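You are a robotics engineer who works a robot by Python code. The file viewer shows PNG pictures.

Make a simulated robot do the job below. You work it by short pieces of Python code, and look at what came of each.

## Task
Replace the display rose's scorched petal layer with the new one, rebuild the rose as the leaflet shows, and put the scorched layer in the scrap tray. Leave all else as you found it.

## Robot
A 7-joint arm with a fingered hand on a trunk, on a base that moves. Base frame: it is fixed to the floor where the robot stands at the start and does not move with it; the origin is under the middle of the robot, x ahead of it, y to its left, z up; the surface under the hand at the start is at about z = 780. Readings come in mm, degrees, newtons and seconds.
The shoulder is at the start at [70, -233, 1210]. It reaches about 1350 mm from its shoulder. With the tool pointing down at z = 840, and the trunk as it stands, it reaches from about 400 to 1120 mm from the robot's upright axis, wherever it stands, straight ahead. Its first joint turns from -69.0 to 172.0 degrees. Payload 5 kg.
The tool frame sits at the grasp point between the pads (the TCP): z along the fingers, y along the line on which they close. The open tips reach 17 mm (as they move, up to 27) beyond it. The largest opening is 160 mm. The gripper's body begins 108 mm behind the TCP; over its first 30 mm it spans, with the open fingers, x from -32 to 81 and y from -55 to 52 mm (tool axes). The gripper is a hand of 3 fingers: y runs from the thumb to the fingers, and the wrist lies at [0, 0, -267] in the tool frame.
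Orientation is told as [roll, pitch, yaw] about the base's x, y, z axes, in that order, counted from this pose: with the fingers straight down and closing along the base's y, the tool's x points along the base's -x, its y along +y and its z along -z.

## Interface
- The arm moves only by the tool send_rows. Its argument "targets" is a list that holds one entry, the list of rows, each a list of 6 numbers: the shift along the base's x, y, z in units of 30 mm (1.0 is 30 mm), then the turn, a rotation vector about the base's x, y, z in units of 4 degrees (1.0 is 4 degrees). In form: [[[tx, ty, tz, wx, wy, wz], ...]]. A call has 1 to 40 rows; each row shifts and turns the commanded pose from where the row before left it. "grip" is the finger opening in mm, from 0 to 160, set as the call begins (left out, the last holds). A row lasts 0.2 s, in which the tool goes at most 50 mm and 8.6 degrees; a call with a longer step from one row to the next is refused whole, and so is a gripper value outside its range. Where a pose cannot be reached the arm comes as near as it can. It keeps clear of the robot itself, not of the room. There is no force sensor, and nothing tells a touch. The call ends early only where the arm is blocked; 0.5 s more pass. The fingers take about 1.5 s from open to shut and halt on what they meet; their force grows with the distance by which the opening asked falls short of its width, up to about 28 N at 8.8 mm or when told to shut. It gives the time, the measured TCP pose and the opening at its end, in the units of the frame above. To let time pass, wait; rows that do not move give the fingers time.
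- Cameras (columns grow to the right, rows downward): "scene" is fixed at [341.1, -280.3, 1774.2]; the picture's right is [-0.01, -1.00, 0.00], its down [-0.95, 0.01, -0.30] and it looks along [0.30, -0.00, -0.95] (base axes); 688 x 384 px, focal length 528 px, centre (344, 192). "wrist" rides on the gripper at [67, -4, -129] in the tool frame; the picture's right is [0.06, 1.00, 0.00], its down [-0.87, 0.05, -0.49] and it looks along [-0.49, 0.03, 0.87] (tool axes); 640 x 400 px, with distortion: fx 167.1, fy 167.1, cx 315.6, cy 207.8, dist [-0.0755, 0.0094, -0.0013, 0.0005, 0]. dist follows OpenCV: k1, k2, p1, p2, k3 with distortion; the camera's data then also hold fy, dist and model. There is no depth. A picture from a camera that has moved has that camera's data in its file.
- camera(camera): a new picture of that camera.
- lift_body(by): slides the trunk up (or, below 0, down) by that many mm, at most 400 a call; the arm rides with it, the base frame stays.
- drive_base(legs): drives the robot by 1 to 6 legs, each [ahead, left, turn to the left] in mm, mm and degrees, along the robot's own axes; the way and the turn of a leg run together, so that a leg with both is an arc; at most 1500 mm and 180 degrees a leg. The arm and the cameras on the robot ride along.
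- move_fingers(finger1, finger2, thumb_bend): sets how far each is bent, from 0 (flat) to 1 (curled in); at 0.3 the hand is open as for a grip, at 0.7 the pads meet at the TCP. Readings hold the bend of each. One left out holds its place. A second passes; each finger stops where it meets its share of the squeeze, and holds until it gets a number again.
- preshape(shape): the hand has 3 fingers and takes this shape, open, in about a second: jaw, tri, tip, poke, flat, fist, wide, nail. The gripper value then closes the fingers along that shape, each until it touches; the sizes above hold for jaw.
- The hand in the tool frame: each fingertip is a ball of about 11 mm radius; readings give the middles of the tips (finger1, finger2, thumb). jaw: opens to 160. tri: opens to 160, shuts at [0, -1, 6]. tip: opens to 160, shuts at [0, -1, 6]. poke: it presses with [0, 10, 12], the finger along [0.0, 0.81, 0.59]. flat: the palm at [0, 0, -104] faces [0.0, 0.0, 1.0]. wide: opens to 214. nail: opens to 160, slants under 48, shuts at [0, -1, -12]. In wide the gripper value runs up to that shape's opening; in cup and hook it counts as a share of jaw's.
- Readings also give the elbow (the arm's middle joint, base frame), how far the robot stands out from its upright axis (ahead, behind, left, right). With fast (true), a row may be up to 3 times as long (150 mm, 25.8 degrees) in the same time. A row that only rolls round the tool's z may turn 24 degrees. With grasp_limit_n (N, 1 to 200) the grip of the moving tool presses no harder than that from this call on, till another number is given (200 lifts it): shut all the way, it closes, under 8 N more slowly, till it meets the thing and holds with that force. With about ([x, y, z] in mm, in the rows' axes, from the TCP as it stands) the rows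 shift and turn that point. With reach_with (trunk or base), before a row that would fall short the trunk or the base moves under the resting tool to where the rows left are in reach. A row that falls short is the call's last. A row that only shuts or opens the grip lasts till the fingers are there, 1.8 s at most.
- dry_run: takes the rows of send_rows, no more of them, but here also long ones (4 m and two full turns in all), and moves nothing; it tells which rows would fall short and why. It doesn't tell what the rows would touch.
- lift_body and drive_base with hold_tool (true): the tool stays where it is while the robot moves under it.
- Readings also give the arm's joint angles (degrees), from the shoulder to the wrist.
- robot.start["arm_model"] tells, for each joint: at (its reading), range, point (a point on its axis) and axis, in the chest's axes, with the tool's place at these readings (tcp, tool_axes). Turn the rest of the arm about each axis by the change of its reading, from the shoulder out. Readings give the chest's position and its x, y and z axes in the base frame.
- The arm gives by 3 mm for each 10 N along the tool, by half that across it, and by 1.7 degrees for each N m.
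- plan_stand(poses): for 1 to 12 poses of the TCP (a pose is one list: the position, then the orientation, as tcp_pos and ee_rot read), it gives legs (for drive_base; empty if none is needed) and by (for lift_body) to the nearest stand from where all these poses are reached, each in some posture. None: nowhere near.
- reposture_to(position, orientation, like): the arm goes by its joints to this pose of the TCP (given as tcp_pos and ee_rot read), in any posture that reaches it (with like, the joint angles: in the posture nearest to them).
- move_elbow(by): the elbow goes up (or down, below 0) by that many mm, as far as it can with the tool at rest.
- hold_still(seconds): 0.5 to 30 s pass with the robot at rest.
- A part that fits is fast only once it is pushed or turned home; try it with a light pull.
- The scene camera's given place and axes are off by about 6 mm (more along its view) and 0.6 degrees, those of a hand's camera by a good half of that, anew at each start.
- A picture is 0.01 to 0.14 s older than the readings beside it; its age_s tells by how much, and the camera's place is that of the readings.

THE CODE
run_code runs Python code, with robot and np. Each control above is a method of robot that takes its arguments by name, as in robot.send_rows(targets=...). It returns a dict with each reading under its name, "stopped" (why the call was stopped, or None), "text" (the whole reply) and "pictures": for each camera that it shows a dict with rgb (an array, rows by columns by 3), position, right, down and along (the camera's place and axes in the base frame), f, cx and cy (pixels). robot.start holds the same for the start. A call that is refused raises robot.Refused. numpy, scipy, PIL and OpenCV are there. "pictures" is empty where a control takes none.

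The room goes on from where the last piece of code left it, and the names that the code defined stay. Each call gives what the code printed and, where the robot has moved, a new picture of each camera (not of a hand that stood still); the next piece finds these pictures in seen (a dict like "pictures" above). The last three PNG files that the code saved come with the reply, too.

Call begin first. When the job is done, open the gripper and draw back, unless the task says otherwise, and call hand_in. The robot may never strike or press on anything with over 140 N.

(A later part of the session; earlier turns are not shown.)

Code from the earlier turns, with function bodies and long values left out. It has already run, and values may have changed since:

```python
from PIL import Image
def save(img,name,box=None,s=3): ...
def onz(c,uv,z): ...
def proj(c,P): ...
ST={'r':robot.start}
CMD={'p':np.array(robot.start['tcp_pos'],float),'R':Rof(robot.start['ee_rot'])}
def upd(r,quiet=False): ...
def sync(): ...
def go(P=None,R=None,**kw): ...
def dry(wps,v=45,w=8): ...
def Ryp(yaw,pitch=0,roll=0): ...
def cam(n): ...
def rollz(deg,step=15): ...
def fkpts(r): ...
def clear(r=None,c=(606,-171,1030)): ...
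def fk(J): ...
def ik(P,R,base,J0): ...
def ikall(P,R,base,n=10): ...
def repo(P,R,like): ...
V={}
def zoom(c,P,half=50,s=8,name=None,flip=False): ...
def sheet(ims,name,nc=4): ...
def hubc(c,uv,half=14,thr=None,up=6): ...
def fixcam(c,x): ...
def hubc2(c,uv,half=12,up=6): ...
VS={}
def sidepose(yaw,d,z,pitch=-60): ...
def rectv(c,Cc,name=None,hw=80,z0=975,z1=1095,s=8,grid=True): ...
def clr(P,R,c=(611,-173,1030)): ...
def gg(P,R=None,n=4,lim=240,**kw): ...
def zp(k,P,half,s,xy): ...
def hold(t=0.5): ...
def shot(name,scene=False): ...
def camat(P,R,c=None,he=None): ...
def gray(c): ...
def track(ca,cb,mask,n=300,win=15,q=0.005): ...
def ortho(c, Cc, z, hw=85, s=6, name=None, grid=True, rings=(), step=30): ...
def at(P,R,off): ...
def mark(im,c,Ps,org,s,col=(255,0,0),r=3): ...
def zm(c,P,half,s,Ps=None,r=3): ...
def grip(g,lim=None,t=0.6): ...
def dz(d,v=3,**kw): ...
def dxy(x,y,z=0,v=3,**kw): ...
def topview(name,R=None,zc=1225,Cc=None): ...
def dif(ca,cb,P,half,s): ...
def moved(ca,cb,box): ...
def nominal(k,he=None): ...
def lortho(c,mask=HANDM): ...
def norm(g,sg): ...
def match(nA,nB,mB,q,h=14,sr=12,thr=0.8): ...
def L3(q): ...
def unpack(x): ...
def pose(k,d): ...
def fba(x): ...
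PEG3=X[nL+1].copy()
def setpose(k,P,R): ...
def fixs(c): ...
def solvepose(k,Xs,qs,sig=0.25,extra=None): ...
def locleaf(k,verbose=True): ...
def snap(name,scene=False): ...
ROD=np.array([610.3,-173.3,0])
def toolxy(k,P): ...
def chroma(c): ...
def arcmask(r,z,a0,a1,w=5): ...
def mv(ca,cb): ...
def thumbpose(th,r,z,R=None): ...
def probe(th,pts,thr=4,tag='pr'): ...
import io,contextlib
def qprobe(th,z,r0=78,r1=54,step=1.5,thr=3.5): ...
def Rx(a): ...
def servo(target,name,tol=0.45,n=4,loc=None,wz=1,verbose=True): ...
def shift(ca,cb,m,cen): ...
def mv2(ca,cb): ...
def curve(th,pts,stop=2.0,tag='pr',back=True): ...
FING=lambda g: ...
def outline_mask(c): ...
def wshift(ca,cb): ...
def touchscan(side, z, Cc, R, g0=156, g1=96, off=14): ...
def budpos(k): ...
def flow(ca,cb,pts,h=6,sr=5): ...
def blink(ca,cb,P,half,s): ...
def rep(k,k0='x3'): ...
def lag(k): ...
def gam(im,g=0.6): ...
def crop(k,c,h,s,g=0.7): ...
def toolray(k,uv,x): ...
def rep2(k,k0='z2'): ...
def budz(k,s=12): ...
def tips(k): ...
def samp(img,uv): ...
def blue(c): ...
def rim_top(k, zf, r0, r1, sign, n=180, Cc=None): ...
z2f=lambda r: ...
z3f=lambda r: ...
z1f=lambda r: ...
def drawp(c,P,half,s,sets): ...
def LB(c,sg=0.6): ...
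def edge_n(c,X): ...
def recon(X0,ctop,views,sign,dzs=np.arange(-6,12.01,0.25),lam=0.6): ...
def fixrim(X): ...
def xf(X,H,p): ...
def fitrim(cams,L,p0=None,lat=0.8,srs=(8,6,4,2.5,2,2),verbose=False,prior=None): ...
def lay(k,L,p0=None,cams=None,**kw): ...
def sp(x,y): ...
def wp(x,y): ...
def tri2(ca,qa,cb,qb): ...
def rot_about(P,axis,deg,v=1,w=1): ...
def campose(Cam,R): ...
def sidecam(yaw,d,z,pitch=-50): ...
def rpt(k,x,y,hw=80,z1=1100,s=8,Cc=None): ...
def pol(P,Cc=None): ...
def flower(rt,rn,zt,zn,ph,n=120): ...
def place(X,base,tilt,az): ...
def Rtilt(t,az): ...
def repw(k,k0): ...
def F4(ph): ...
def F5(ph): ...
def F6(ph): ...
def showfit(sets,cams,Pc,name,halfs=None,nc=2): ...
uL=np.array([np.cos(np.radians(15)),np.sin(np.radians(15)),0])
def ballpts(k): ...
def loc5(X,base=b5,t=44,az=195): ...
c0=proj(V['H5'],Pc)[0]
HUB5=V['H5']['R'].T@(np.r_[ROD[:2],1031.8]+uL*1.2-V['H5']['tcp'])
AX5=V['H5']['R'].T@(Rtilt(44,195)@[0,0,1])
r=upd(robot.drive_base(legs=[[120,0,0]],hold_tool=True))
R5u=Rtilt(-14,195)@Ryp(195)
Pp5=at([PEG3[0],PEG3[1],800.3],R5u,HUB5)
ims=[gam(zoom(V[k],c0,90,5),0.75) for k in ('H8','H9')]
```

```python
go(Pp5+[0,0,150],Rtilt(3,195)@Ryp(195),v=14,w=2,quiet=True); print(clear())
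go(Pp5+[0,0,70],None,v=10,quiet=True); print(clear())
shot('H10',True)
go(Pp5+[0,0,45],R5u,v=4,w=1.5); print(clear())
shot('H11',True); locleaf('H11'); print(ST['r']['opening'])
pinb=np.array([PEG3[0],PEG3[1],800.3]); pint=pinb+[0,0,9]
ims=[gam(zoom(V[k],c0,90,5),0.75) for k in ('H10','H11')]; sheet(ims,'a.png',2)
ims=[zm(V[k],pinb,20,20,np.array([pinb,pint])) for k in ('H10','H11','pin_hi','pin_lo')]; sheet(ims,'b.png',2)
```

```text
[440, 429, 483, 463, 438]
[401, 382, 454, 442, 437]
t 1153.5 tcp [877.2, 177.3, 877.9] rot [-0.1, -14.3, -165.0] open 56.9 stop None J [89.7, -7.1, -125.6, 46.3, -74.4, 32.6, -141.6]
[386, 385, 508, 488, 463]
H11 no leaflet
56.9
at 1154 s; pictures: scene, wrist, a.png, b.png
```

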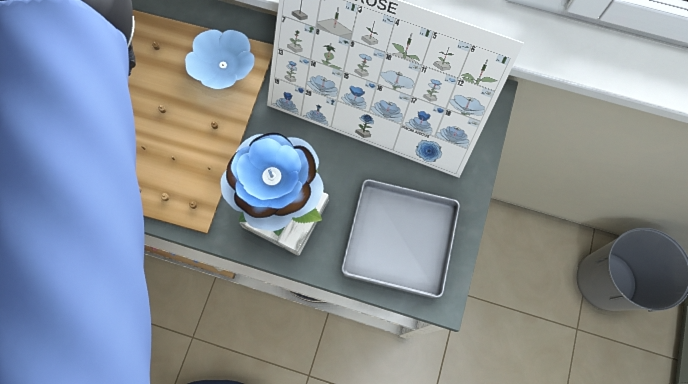

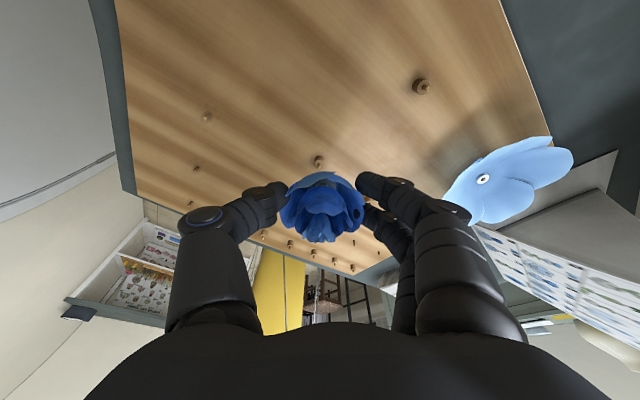

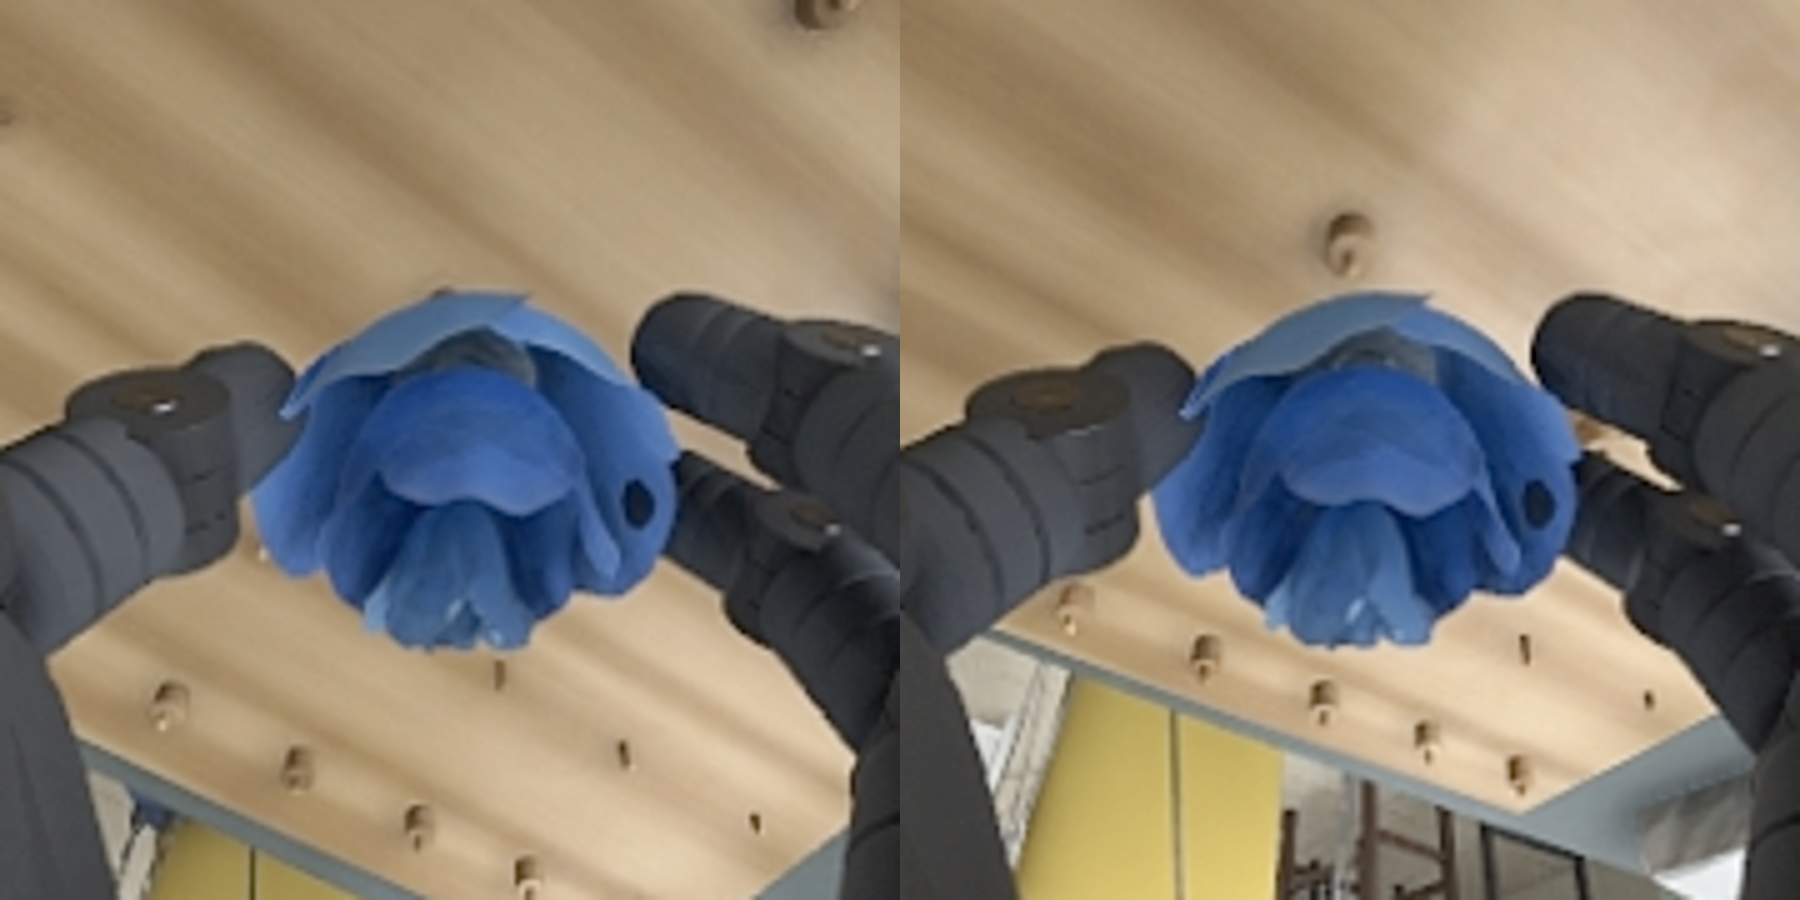

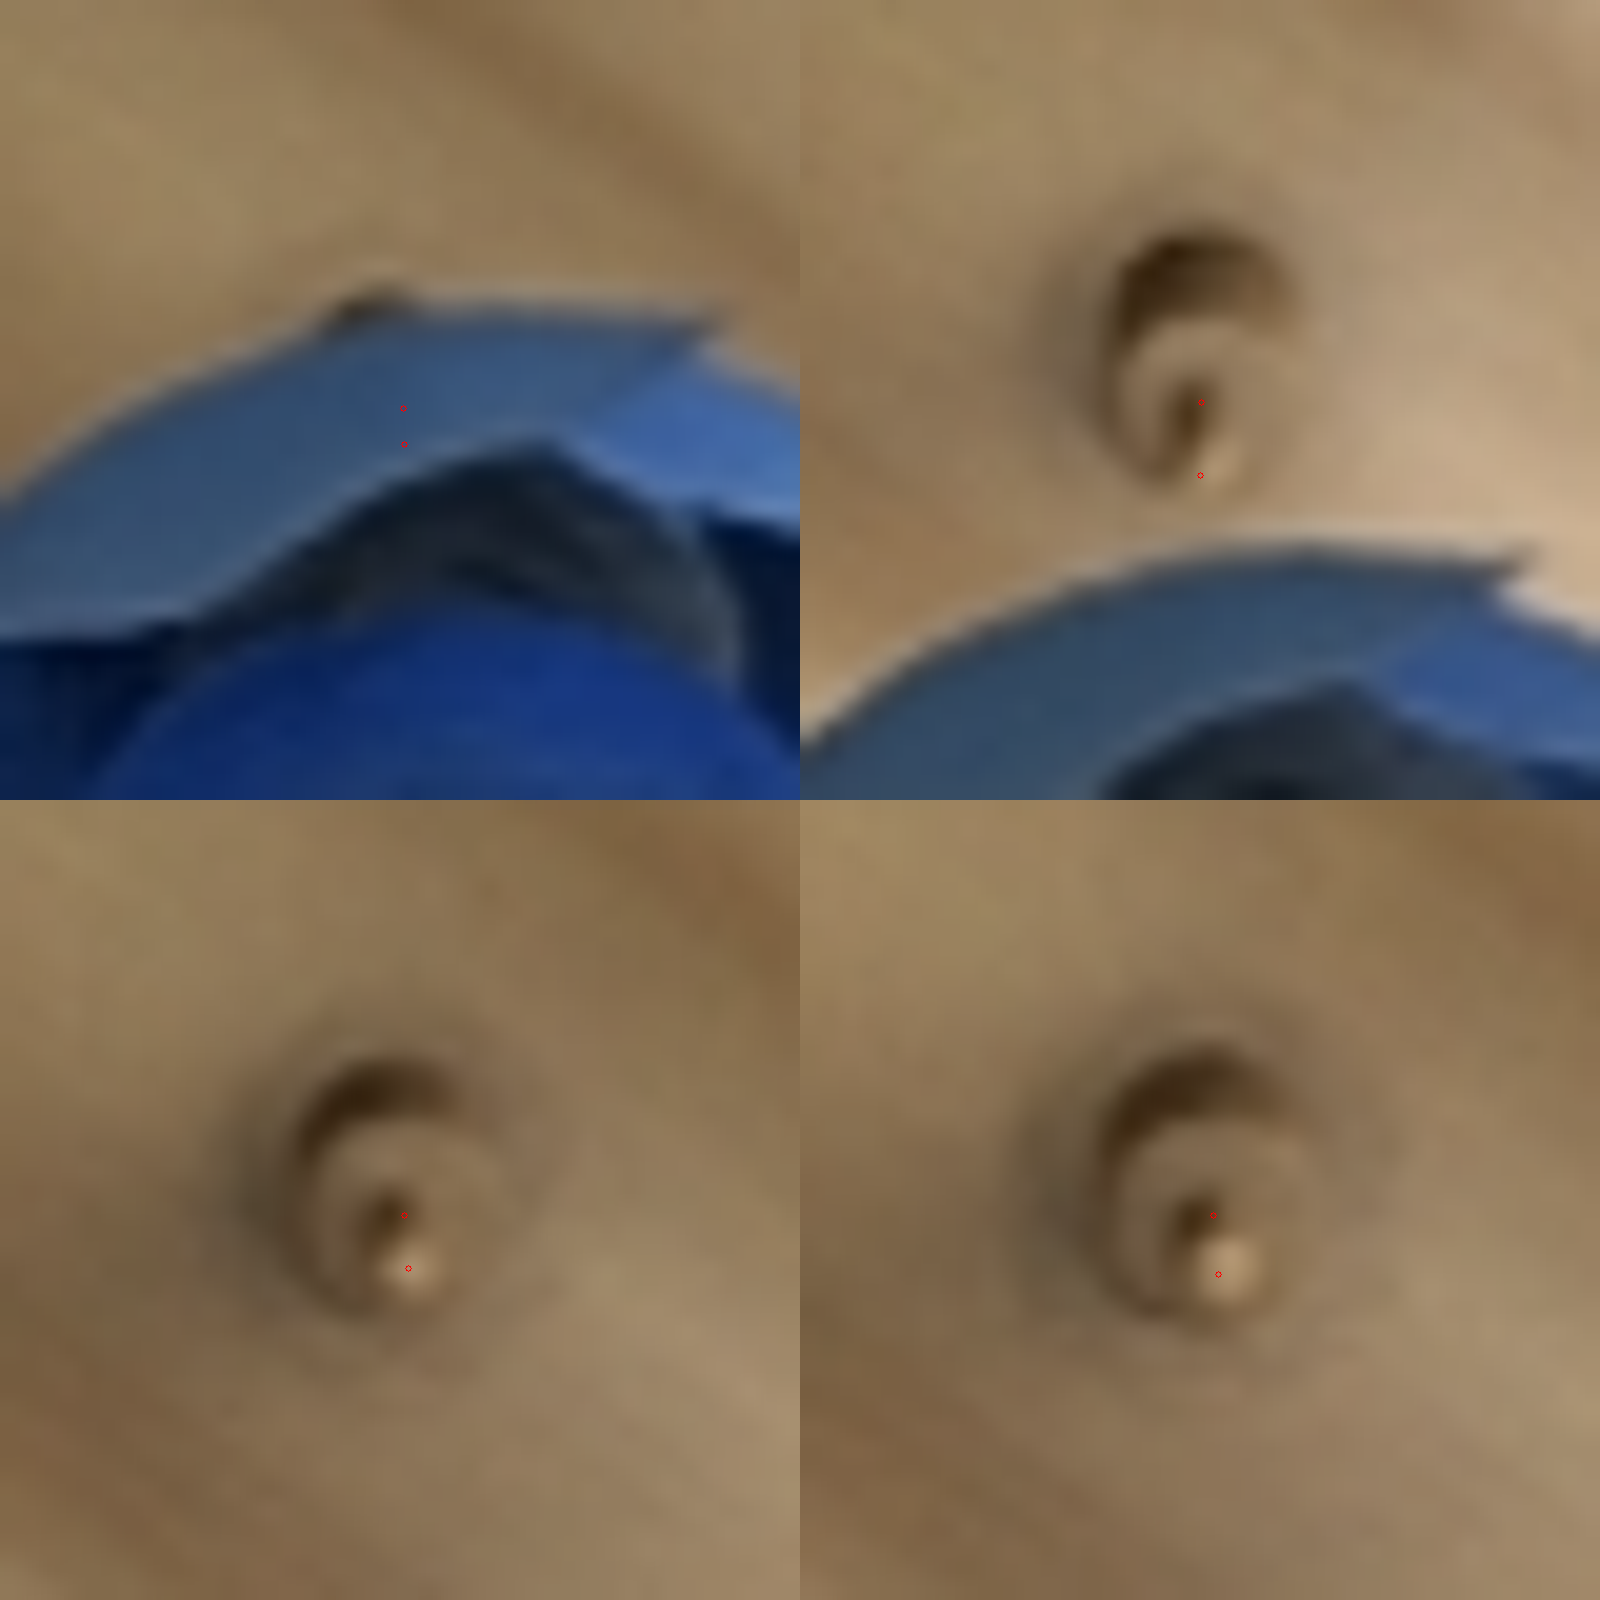

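```python
def T2W(k,X): return np.atleast_2d(X)@V[k]['R'].T+V[k]['tcp']
def W2T(k,X): return (np.atleast_2d(X)-V[k]['tcp'])@V[k]['R']
def frame_from_axis(a):
    a=np.array(a,float)/np.linalg.norm(a); e1=np.array([1.,0,0]); e1-=a*(e1@a); e1/=np.linalg.norm(e1); return np.c_[e1,np.cross(a,e1),a]
def circ(r,z,n=60): 
    a=np.arange(n)*2*np.pi/n; return np.c_[r*np.cos(a),r*np.sin(a),np.full(n,z)]
Fr=frame_from_axis(AX5)
k='H9'
sets=[(T2W(k,circ(14,13)@Fr.T+HUB5),(255,255,0)),(T2W(k,circ(25,19)@Fr.T+HUB5),(255,0,255)),(T2W(k,F5(34)@Fr.T+HUB5),(255,0,0)),(T2W(k,np.array([HUB5+AX5*t for t in range(0,50,5)])),(0,255,0))]
a=drawp(V[k],c0,55,8,sets)
k='H4'
sets=[(T2W(k,circ(14,13)@Fr.T+HUB5),(255,255,0)),(T2W(k,circ(25,19)@Fr.T+HUB5),(255,0,255)),(T2W(k,F5(34)@Fr.T+HUB5),(255,0,0)),(T2W(k,np.array([HUB5+AX5*t for t in range(0,50,5)])),(0,255,0))]
b=drawp(V[k],c0,55,8,sets)
k='H9'
sets=[(T2W(k,F5(34)@Fr.T+HUB5),(255,0,0)),(T2W(k,np.array([HUB5+AX5*t for t in range(0,50,5)])),(0,255,0)),(ballpts(k),(255,255,0))]
c=drawp(VS[k],V[k]['tcp'],44,10,sets)
k='H8'
sets=[(T2W(k,F5(34)@Fr.T+HUB5),(255,0,0)),(T2W(k,np.array([HUB5+AX5*t for t in range(0,50,5)])),(0,255,0)),(ballpts(k),(255,255,0))]
d=drawp(VS[k],V[k]['tcp'],44,10,sets)
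sheet([b,a,c,d],'a.png',2)
```

```text
at 1154 s; pictures: a.png
```

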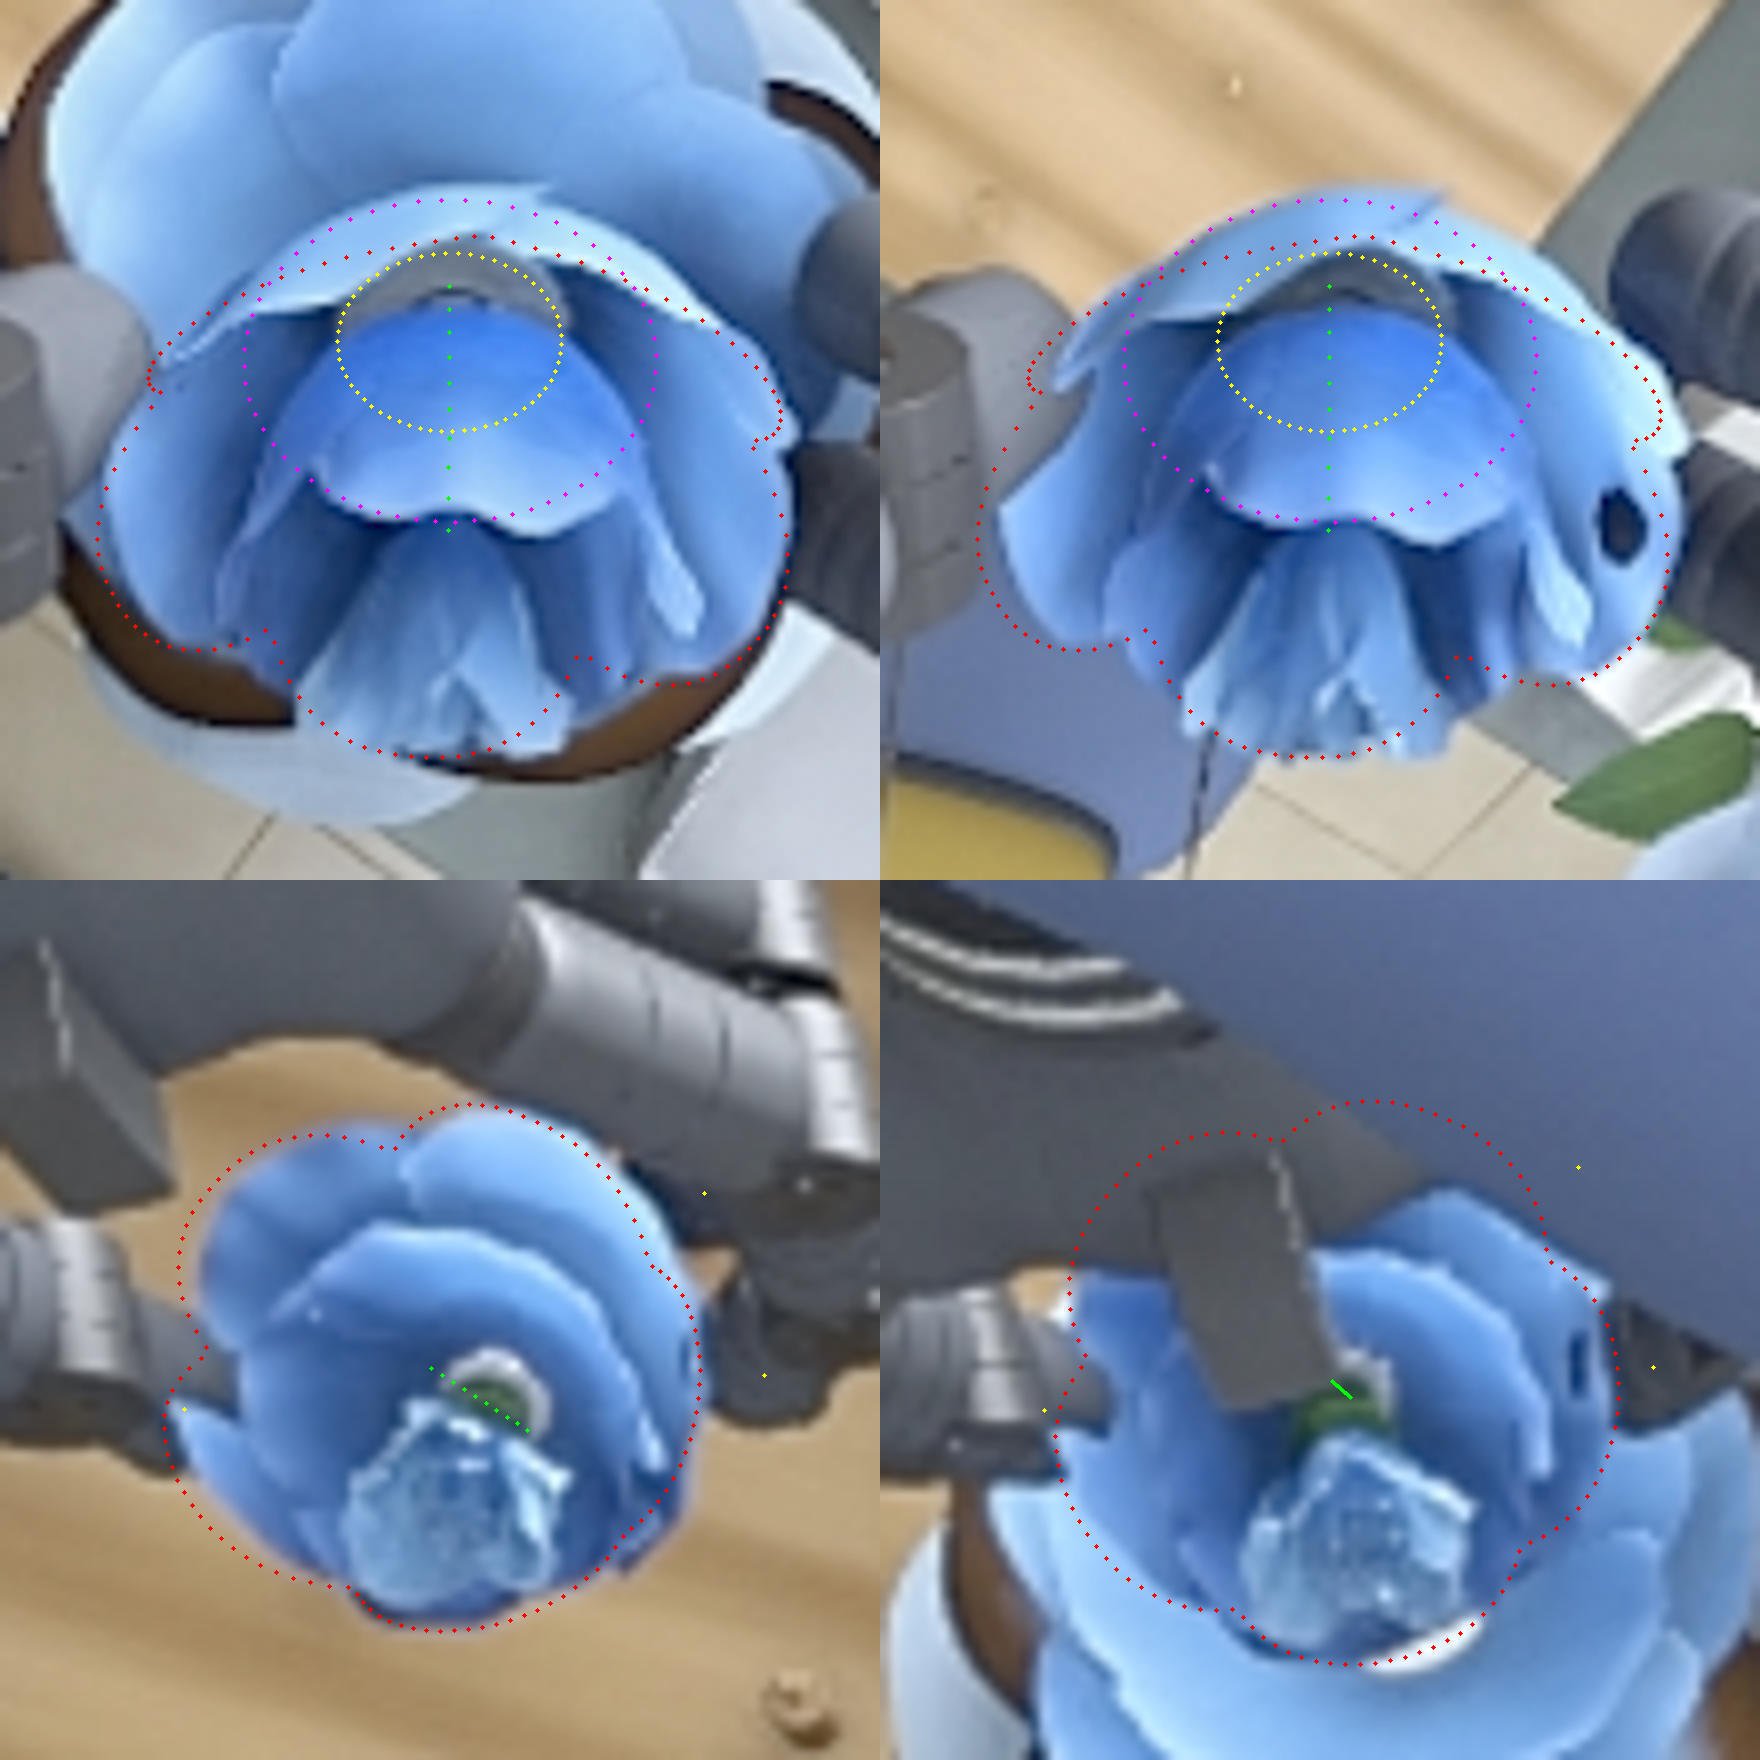

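```python
HUB5=np.array([-0.14,-0.2,34.7])
def hubw(k,H): return T2W(k,H)[0]
print(hubw('H11',HUB5), CMD['p'], V['H11']['tcp'])
tgt=np.array([PEG3[0],PEG3[1],800.3+33])+V['H11']['R'][:,1]*0.4
go(CMD['p']+(tgt-hubw('H11',HUB5)),None,v=3); shot('H12'); print(hubw('H12',HUB5))
ims=[zm(V[k],pinb,20,20,np.array([pinb,pint])) for k in ('H11','H12')]; sheet(ims,'b.png',2)
save(np.array(gam(Image.fromarray(V['H12']['rgb']),0.7)),'a.png',s=2.5)
```

```text
[868.93 175.04 845.17] [875.22 178.02 878.97] [877.33 177.09 878.78]
t 1156.2 tcp [874.4, 178.1, 866.4] rot [-0.1, -14.2, -164.8] open 56.9 stop None J [88.9, -7.2, -125.7, 46.2, -73.8, 32.1, -141.2]
[866.53 175.7  833.11]
at 1157 s; pictures: scene, wrist, b.png, a.png
```

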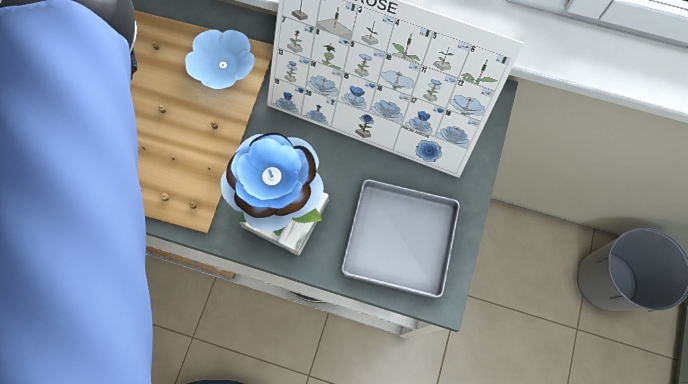

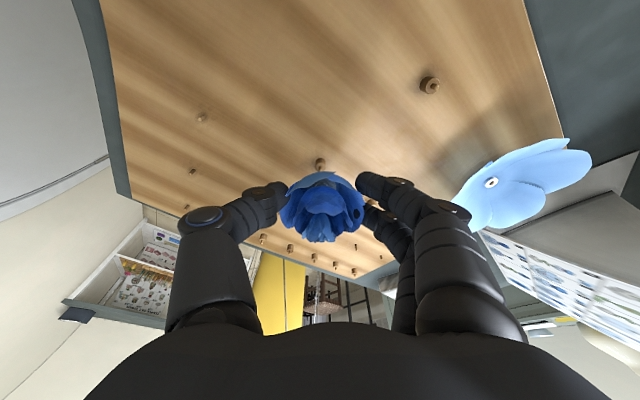

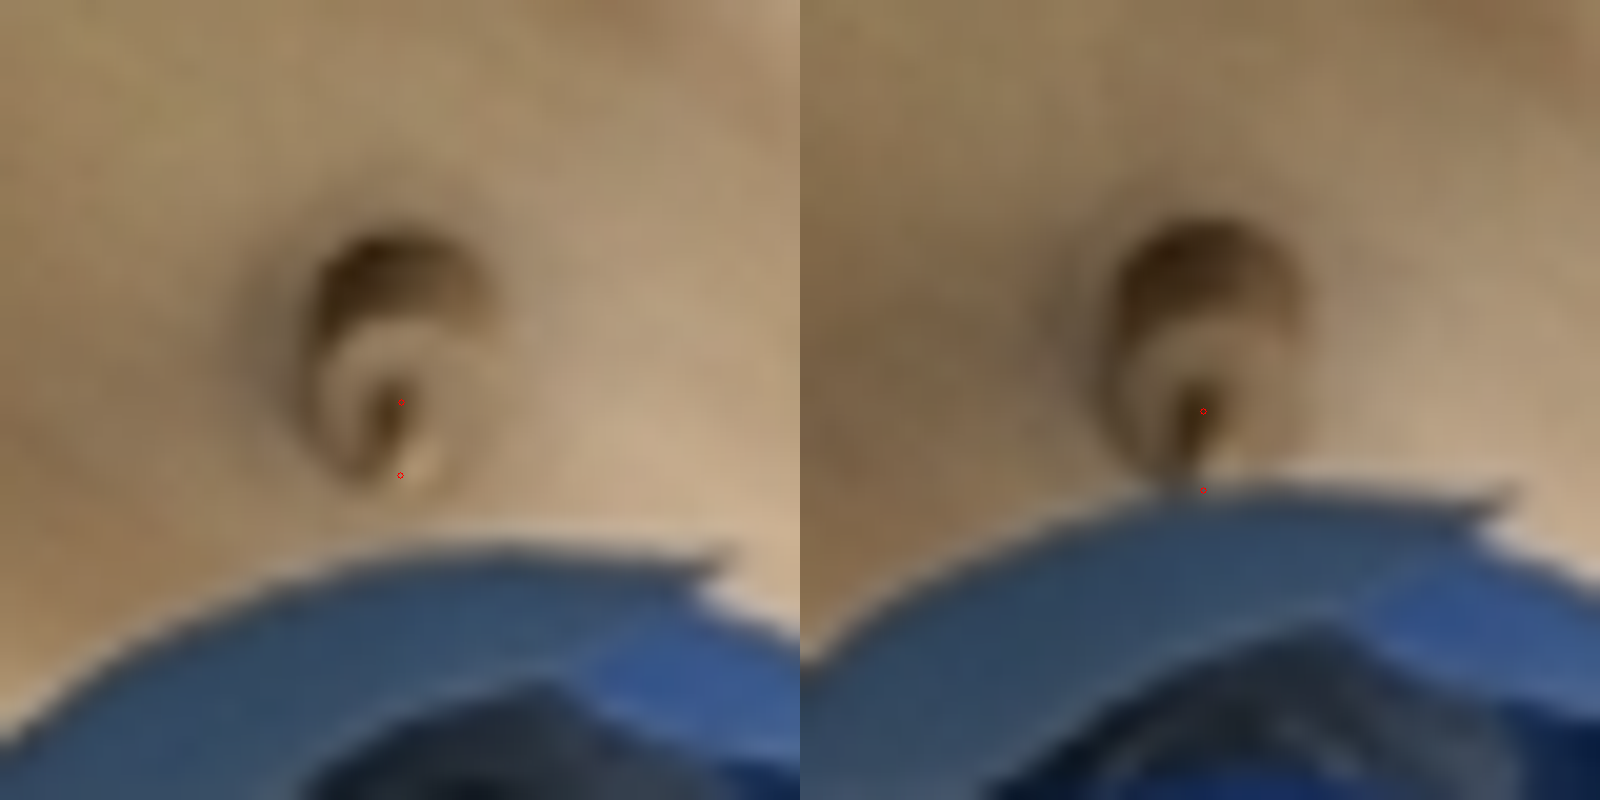

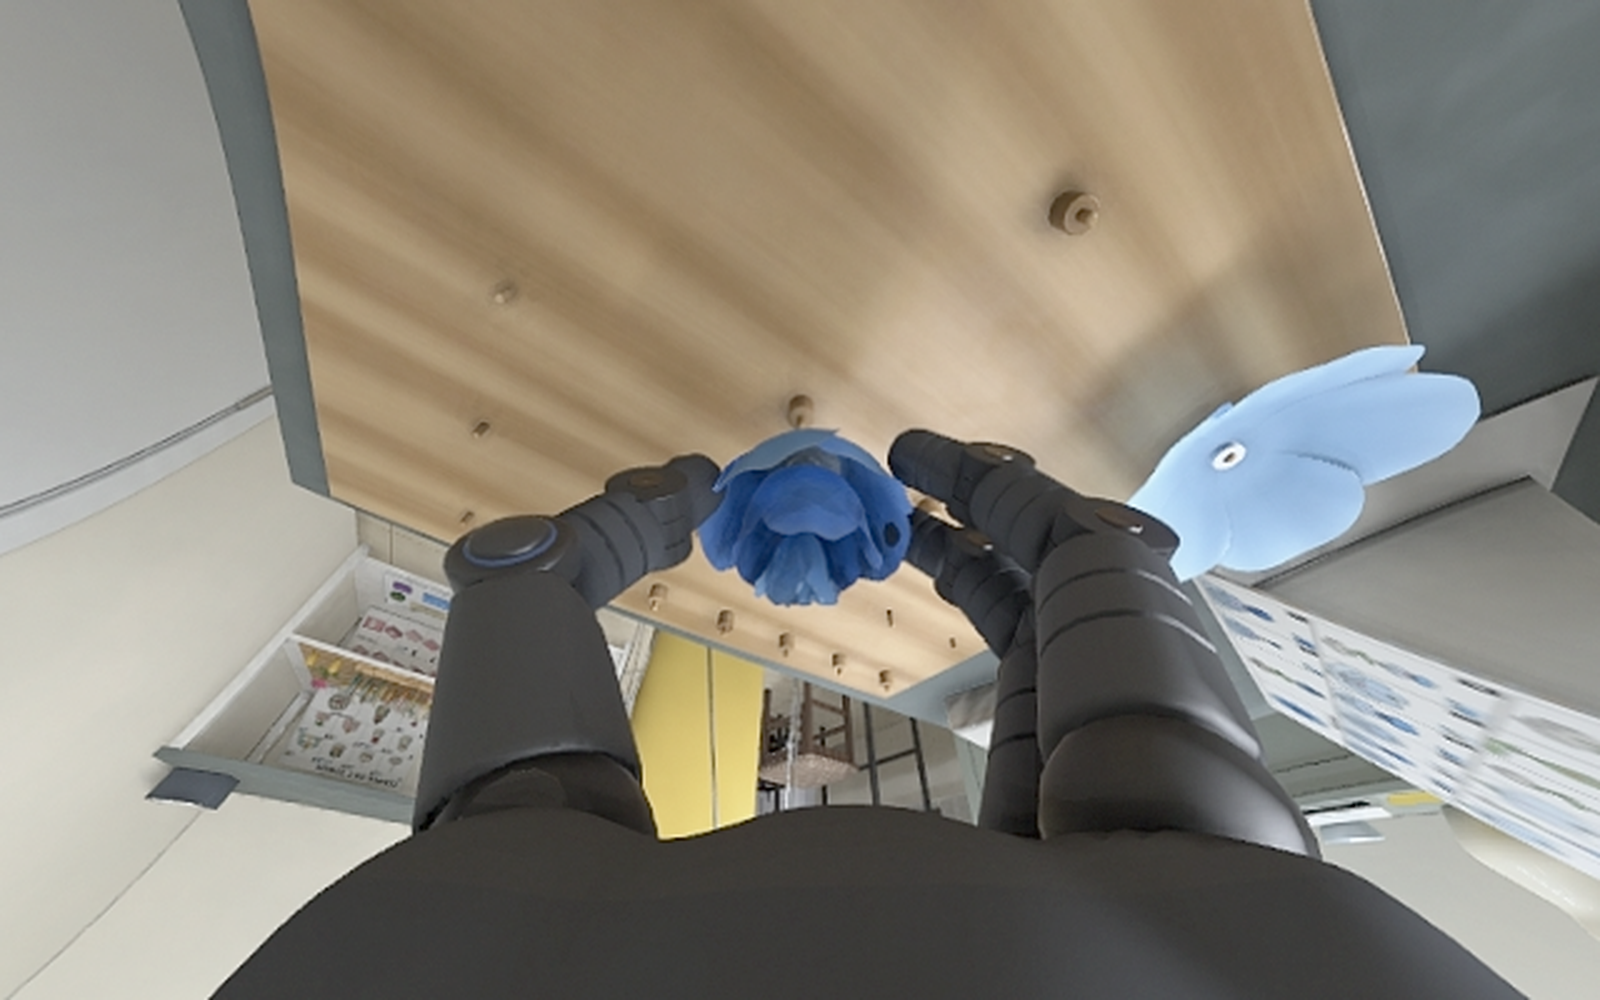

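```python
def locref(k,ref,Xs,h=7,verbose=True,sr=4):
    ca,cb=V[ref],V[k]; setpose(k,*nominal(k)); cb=V[k]
    A=norm(gray(ca),0.8); B=norm(gray(cb),0.8); good=[];qs=[]
    for X in Xs:
        qb=proj(cb,X)[0]
        if not(h+sr+3<qb[0]<640-h-sr-3 and h+sr+3<qb[1]<400-h-sr-3): continue
        e=2.0; P3=np.array([X,X+[e,0,0],X+[0,e,0]]); ua=proj(ca,P3); ub=proj(cb,P3)
        M=(ua[1:]-ua[0]).T@np.linalg.inv((ub[1:]-ub[0]).T)
        if np.linalg.cond(M)>1.25 or not 0.6<np.linalg.det(M)<1.6: M=M/np.sqrt(abs(np.linalg.det(M)))*np.linalg.norm(X-cb['position'])/np.linalg.norm(X-ca['position']) if np.linalg.cond(M)<1.6 else None
        if M is None: continue
        gx,gy=np.meshgrid(np.arange(-h,h+1.),np.arange(-h,h+1.)); G=np.c_[gx.ravel(),gy.ravel()]; w=np.exp(-(G**2).sum(1)/(2*(h*0.6)**2))
        T=samp(A,G@M.T+ua[0])
        def ncc(d):
            S=samp(B,G+qb+d); a=T-(T*w).sum()/w.sum(); b=S-(S*w).sum()/w.sum(); return (a*b*w).sum()/np.sqrt((a*a*w).sum()*(b*b*w).sum()+1e-9)
        ds=[np.array([x,y],float) for x in range(-sr,sr+1) for y in range(-sr,sr+1)]; d=max(ds,key=ncc)
        for st in (0.5,0.25,0.12,0.06): d=max([d+st*np.array([x,y]) for x in(-1,0,1) for y in(-1,0,1)],key=ncc)
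        if ncc(d)>0.7: good.append(X);qs.append(qb+d)
    if len(good)<3: print(k,'few',len(good)); return V[k]
    d,sd,rms=solvepose(k,np.array(good),np.array(qs),sig=0.2)
    if verbose: print(k,'n',len(good),'d',d,'sd',sd,'rms %.2f'%rms)
    return V[k]
def feats(k,L,s=2.5): return np.array([onz(V[k],np.array([x,y])/s-0.5+0.5/s,z) for x,y,z in L])
# fix H12's own pose on the pin first
solvepose('H12',np.array([pinb]),np.array([proj(V['H12'],pinb)[0]+[0.2,-0.25]]),sig=0.1); print(hubw('H12',HUB5))
FB=feats('H12',[(1075,213,797),(503,293,791),(481,430,792),(467,517,792),(657,598,798),(725,622,798),(785,643,798),(839,663,798),(885,680,798),(889,618,794),(1228,456,807.8),(331,497,787),(895,696,787),(293,484,781)]); print(FB)
locref('H11','H12',FB); print(hubw('H11',HUB5))
def servoH(tg,H,name,loc,tol=0.35,n=4,v=2):
    for i in range(n):
        shot(name); loc(name); e=np.array(tg)-hubw(name,H)
        if np.abs(e[:2]).max()<tol and abs(e[2])<0.7 or i==n-1: break
        with contextlib.redirect_stdout(io.StringIO()): go(CMD['p']+e*0.9,v=v,quiet=True)
    print(name,'hub',hubw(name,H),'err',e,'it',i); return e
locB=lambda k: locref(k,'H12',FB,verbose=False)
go(CMD['p']+(pinb+[0,0,13]-hubw('H12',HUB5)),None,v=4,quiet=True)
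servoH(pinb+[0,0,13],HUB5,'H13',locB); locref('H13','H12',FB)
```

```text
[866.22 175.84 833.25]
[[979.09 110.   797.  ]
 [879.05 316.66 791.  ]
 [800.94 337.11 792.  ]
 [724.13 359.36 792.  ]
 [688.44 227.64 798.  ]
 [674.63 172.6  798.  ]
 [660.46 117.93 798.  ]
 [643.44  61.25 798.  ]
 [626.38   5.88 798.  ]
 [718.75  50.29 794.  ]
 [926.23 -37.44 807.8 ]
 [703.51 459.13 787.  ]
 [574.12 -35.53 787.  ]
 [699.45 491.54 781.  ]]
H11 n 13 d [ 0.14  0.16 -0.05  0.02 -0.06  0.01] sd [0.13 0.17 0.15] rms 0.15
[869.11 175.21 845.11]
  ERR [ 0.91 -2.29 -0.55]
H13 hub [866.54 176.75 813.27] err [0.17 0.02 0.03] it 0
H13 n 13 d [ 0.74 -0.44  0.01 -0.02  0.01  0.06] sd [0.11 0.14 0.13] rms 0.17
at 1159 s; pictures: scene, wrist
```

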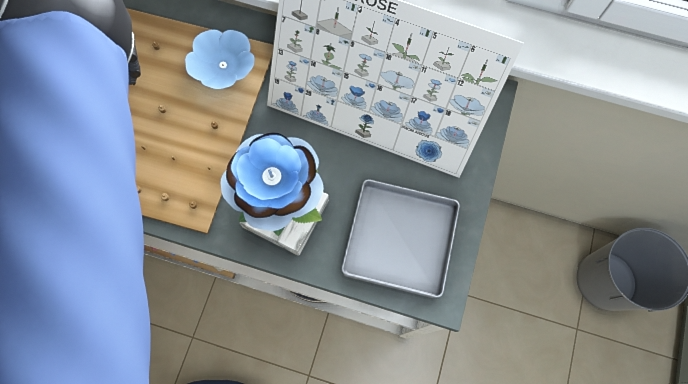

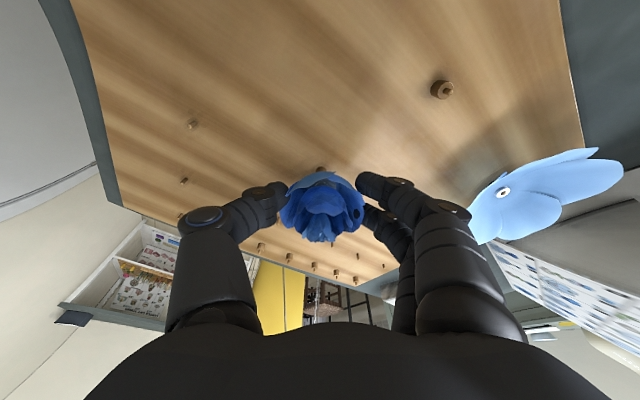

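```python
org5=np.round(c0)-90
P5px=np.array([[525,295],[290,412],[255,490],[675,455],[480,330],[635,503]])/5+org5   # L5 features
P6px=np.array([[385,470],[530,510],[610,570],[470,600]])/5+org5  # L6/bud
def inhand(k,ref,pts): 
    f=flow(V[ref],V[k],pts,h=4,sr=4); return ' '.join('None' if x is None else '(%.1f,%.1f)'%tuple(x) for x in f)
def maxmv(k,ref,pts):
    f=[np.abs(x).max() if x is not None else 3 for x in flow(V[ref],V[k],pts,h=4,sr=4)]; return float(np.median(f))
prev='H13'
for i,z in enumerate([11,9,7,5]):
    e=pinb+[0,0,z]-hubw(prev,HUB5)
    with contextlib.redirect_stdout(io.StringIO()): go(CMD['p']+e,None,v=1,quiet=True)
    k='I%d'%i; shot(k); locB(k); prev=k
    print(k,hubw(k,HUB5)-pinb,ST['r']['opening'],inhand(k,'H13',P5px),'|',inhand(k,'H13',P6px))
    if maxmv(k,'H13',P5px)>0.45: break
ims=[gam(zoom(V[k_],c0,60,7),0.6) for k_ in ('H13',k)]; sheet(ims,'a.png',2)
```

```text
Traceback (most recent call last):
  File "code160", line 13, in <module>
    print(k,hubw(k,HUB5)-pinb,ST['r']['opening'],inhand(k,'H13',P5px),'|',inhand(k,'H13',P6px))
                                                 ~~~~~~^^^^^^^^^^^^^^
  File "code160", line 5, in inhand
    f=flow(V[ref],V[k],pts,h=4,sr=4); return ' '.join('None' if x is None else '(%.1f,%.1f)'%tuple(x) for x in f)
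  File "code98", line 5, in flow
    m=match(a,b,np.ones(a.shape,bool),q,h=h,sr=sr,thr=0.3); out.append(None if m is None else np.round(np.array(m)-q,1))
  File "code50", line 9, in match
    B=np.pad(nB,sr)[y-h:y+h+1+2*sr,x-h:x+h+1+2*sr]
      ~~~~~~~~~~~~~^^^^^^^^^^^^^^^^^^^^^^^^^^^^^^^
TypeError: slice indices must be integers or None or have an __index__ method
at 1160 s; pictures: scene, wrist
```

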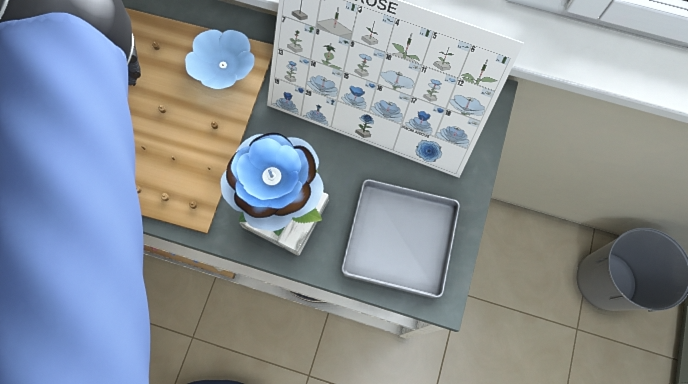

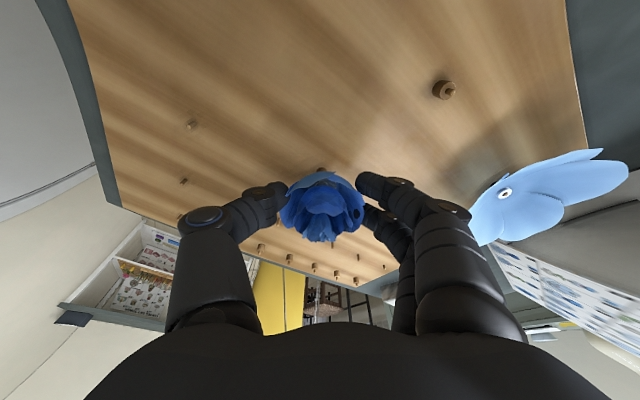

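```python
P5px=np.round(P5px).astype(int);P6px=np.round(P6px).astype(int)
k='I0'; print(k,hubw(k,HUB5)-pinb,ST['r']['opening'],inhand(k,'H13',P5px),'|',inhand(k,'H13',P6px))
prev='I0'
for i,z in enumerate([9,7,5],1):
    e=pinb+[0,0,z]-hubw(prev,HUB5)
    with contextlib.redirect_stdout(io.StringIO()): go(CMD['p']+e,None,v=1,quiet=True)
    k='I%d'%i; shot(k); locB(k); prev=k
    print(k,hubw(k,HUB5)-pinb,ST['r']['opening'],inhand(k,'H13',P5px),'|',inhand(k,'H13',P6px))
    if maxmv(k,'H13',P5px)>0.45: break
ims=[gam(zoom(V[k_],c0,60,7),0.6) for k_ in ('H13',k)]; sheet(ims,'a.png',2)
```

```text
I0 [-0.5   0.43 10.82] 56.3 (-0.1,-0.0) (-0.0,-0.1) (-0.0,0.0) (0.0,-0.0) (0.6,0.0) (0.1,0.1) | (0.2,0.0) (0.2,0.2) (0.2,-0.2) (0.6,-0.2)
I1 [ 1.09 -0.16  9.47] 56.3 (-0.2,0.0) (-0.0,-0.1) (-0.1,0.1) (0.0,-0.0) (0.6,0.0) (0.1,0.1) | (0.1,0.0) (0.2,0.2) (0.2,-0.2) (0.6,-0.1)
I2 [-0.2   0.66  6.53] 56.3 (-0.2,-0.0) (0.0,-0.1) (-0.1,0.1) (0.0,-0.0) (0.4,0.0) (0.1,0.1) | (0.2,0.0) (0.2,0.2) (0.2,-0.3) (0.6,-0.1)
I3 [-0.34 -0.22  5.06] 56.3 (-0.2,-0.0) (-0.1,-0.0) (-0.2,0.1) (-0.0,0.0) (-0.2,0.1) (0.1,0.0) | (0.1,0.1) (0.2,0.2) (0.1,-0.2) (0.5,-0.3)
at 1164 s; pictures: scene, wrist, a.png
```

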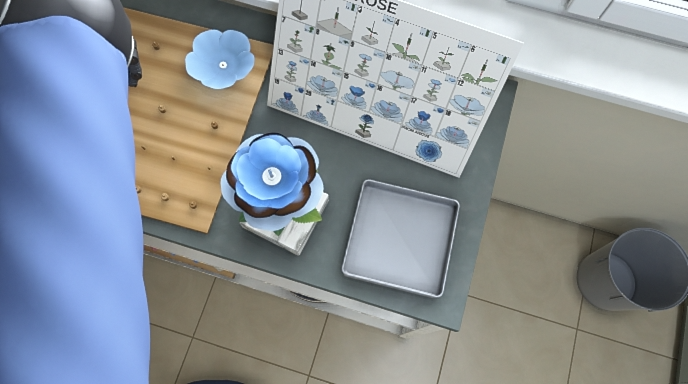

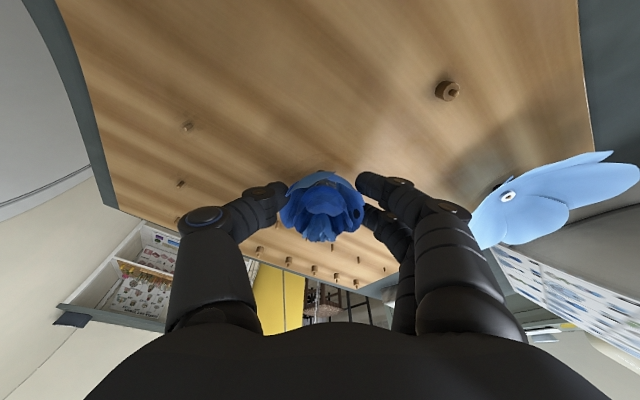

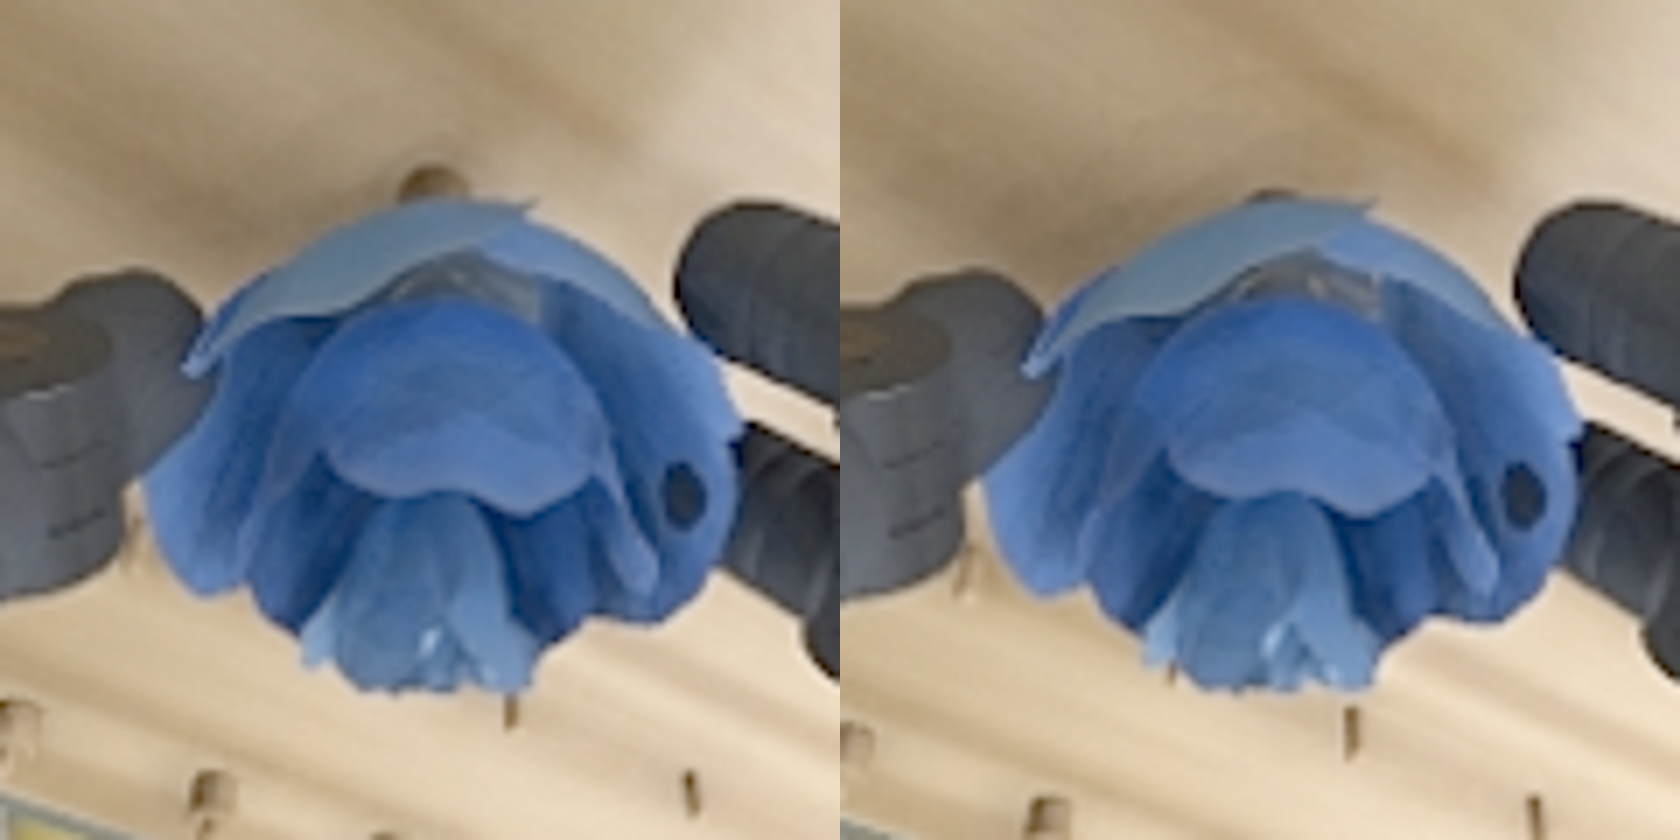

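```python
for i,z in enumerate([3,1.5,0.3],4):
    e=pinb+[0,0,z]-hubw(prev,HUB5); e[:2]*=0.5
    with contextlib.redirect_stdout(io.StringIO()): go(CMD['p']+e,None,v=1,quiet=True)
    k='I%d'%i; shot(k); locB(k); prev=k
    print(k,hubw(k,HUB5)-pinb,ST['r']['opening'],inhand(k,'H13',P5px),'|',inhand(k,'H13',P6px))
    if maxmv(k,'H13',P5px)>0.45: break
ims=[gam(zoom(V[k_],c0,60,7),0.6) for k_ in ('I3',k)]; sheet(ims,'a.png',2)
```

```text
I4 [ 0.08 -0.51  3.06] 56.3 (-1.0,-0.1) (-0.3,-0.1) (-0.4,0.1) (-0.5,-0.2) (-0.5,-0.1) (-0.2,0.1) | (-0.0,-0.0) (0.0,-0.1) (-0.0,-0.2) (0.3,-0.2)
I5 [-0.08 -0.47  1.93] 56.3 (-1.0,-0.0) (-0.4,-0.0) (-0.4,0.2) (-0.5,-0.1) (-0.7,-0.1) (-0.3,0.1) | (-0.1,0.2) (-0.3,0.2) (-0.1,-0.3) (0.4,-0.0)
I6 [-0.14 -0.21 -0.02] 56.3 (-0.8,-0.1) (-0.2,-0.0) (-0.4,0.2) (-0.4,-0.1) None (-0.1,0.1) | (-0.1,2.8) (0.3,3.3) (-0.1,0.0) (1.4,1.1)
at 1168 s; pictures: scene, wrist, a.png
```

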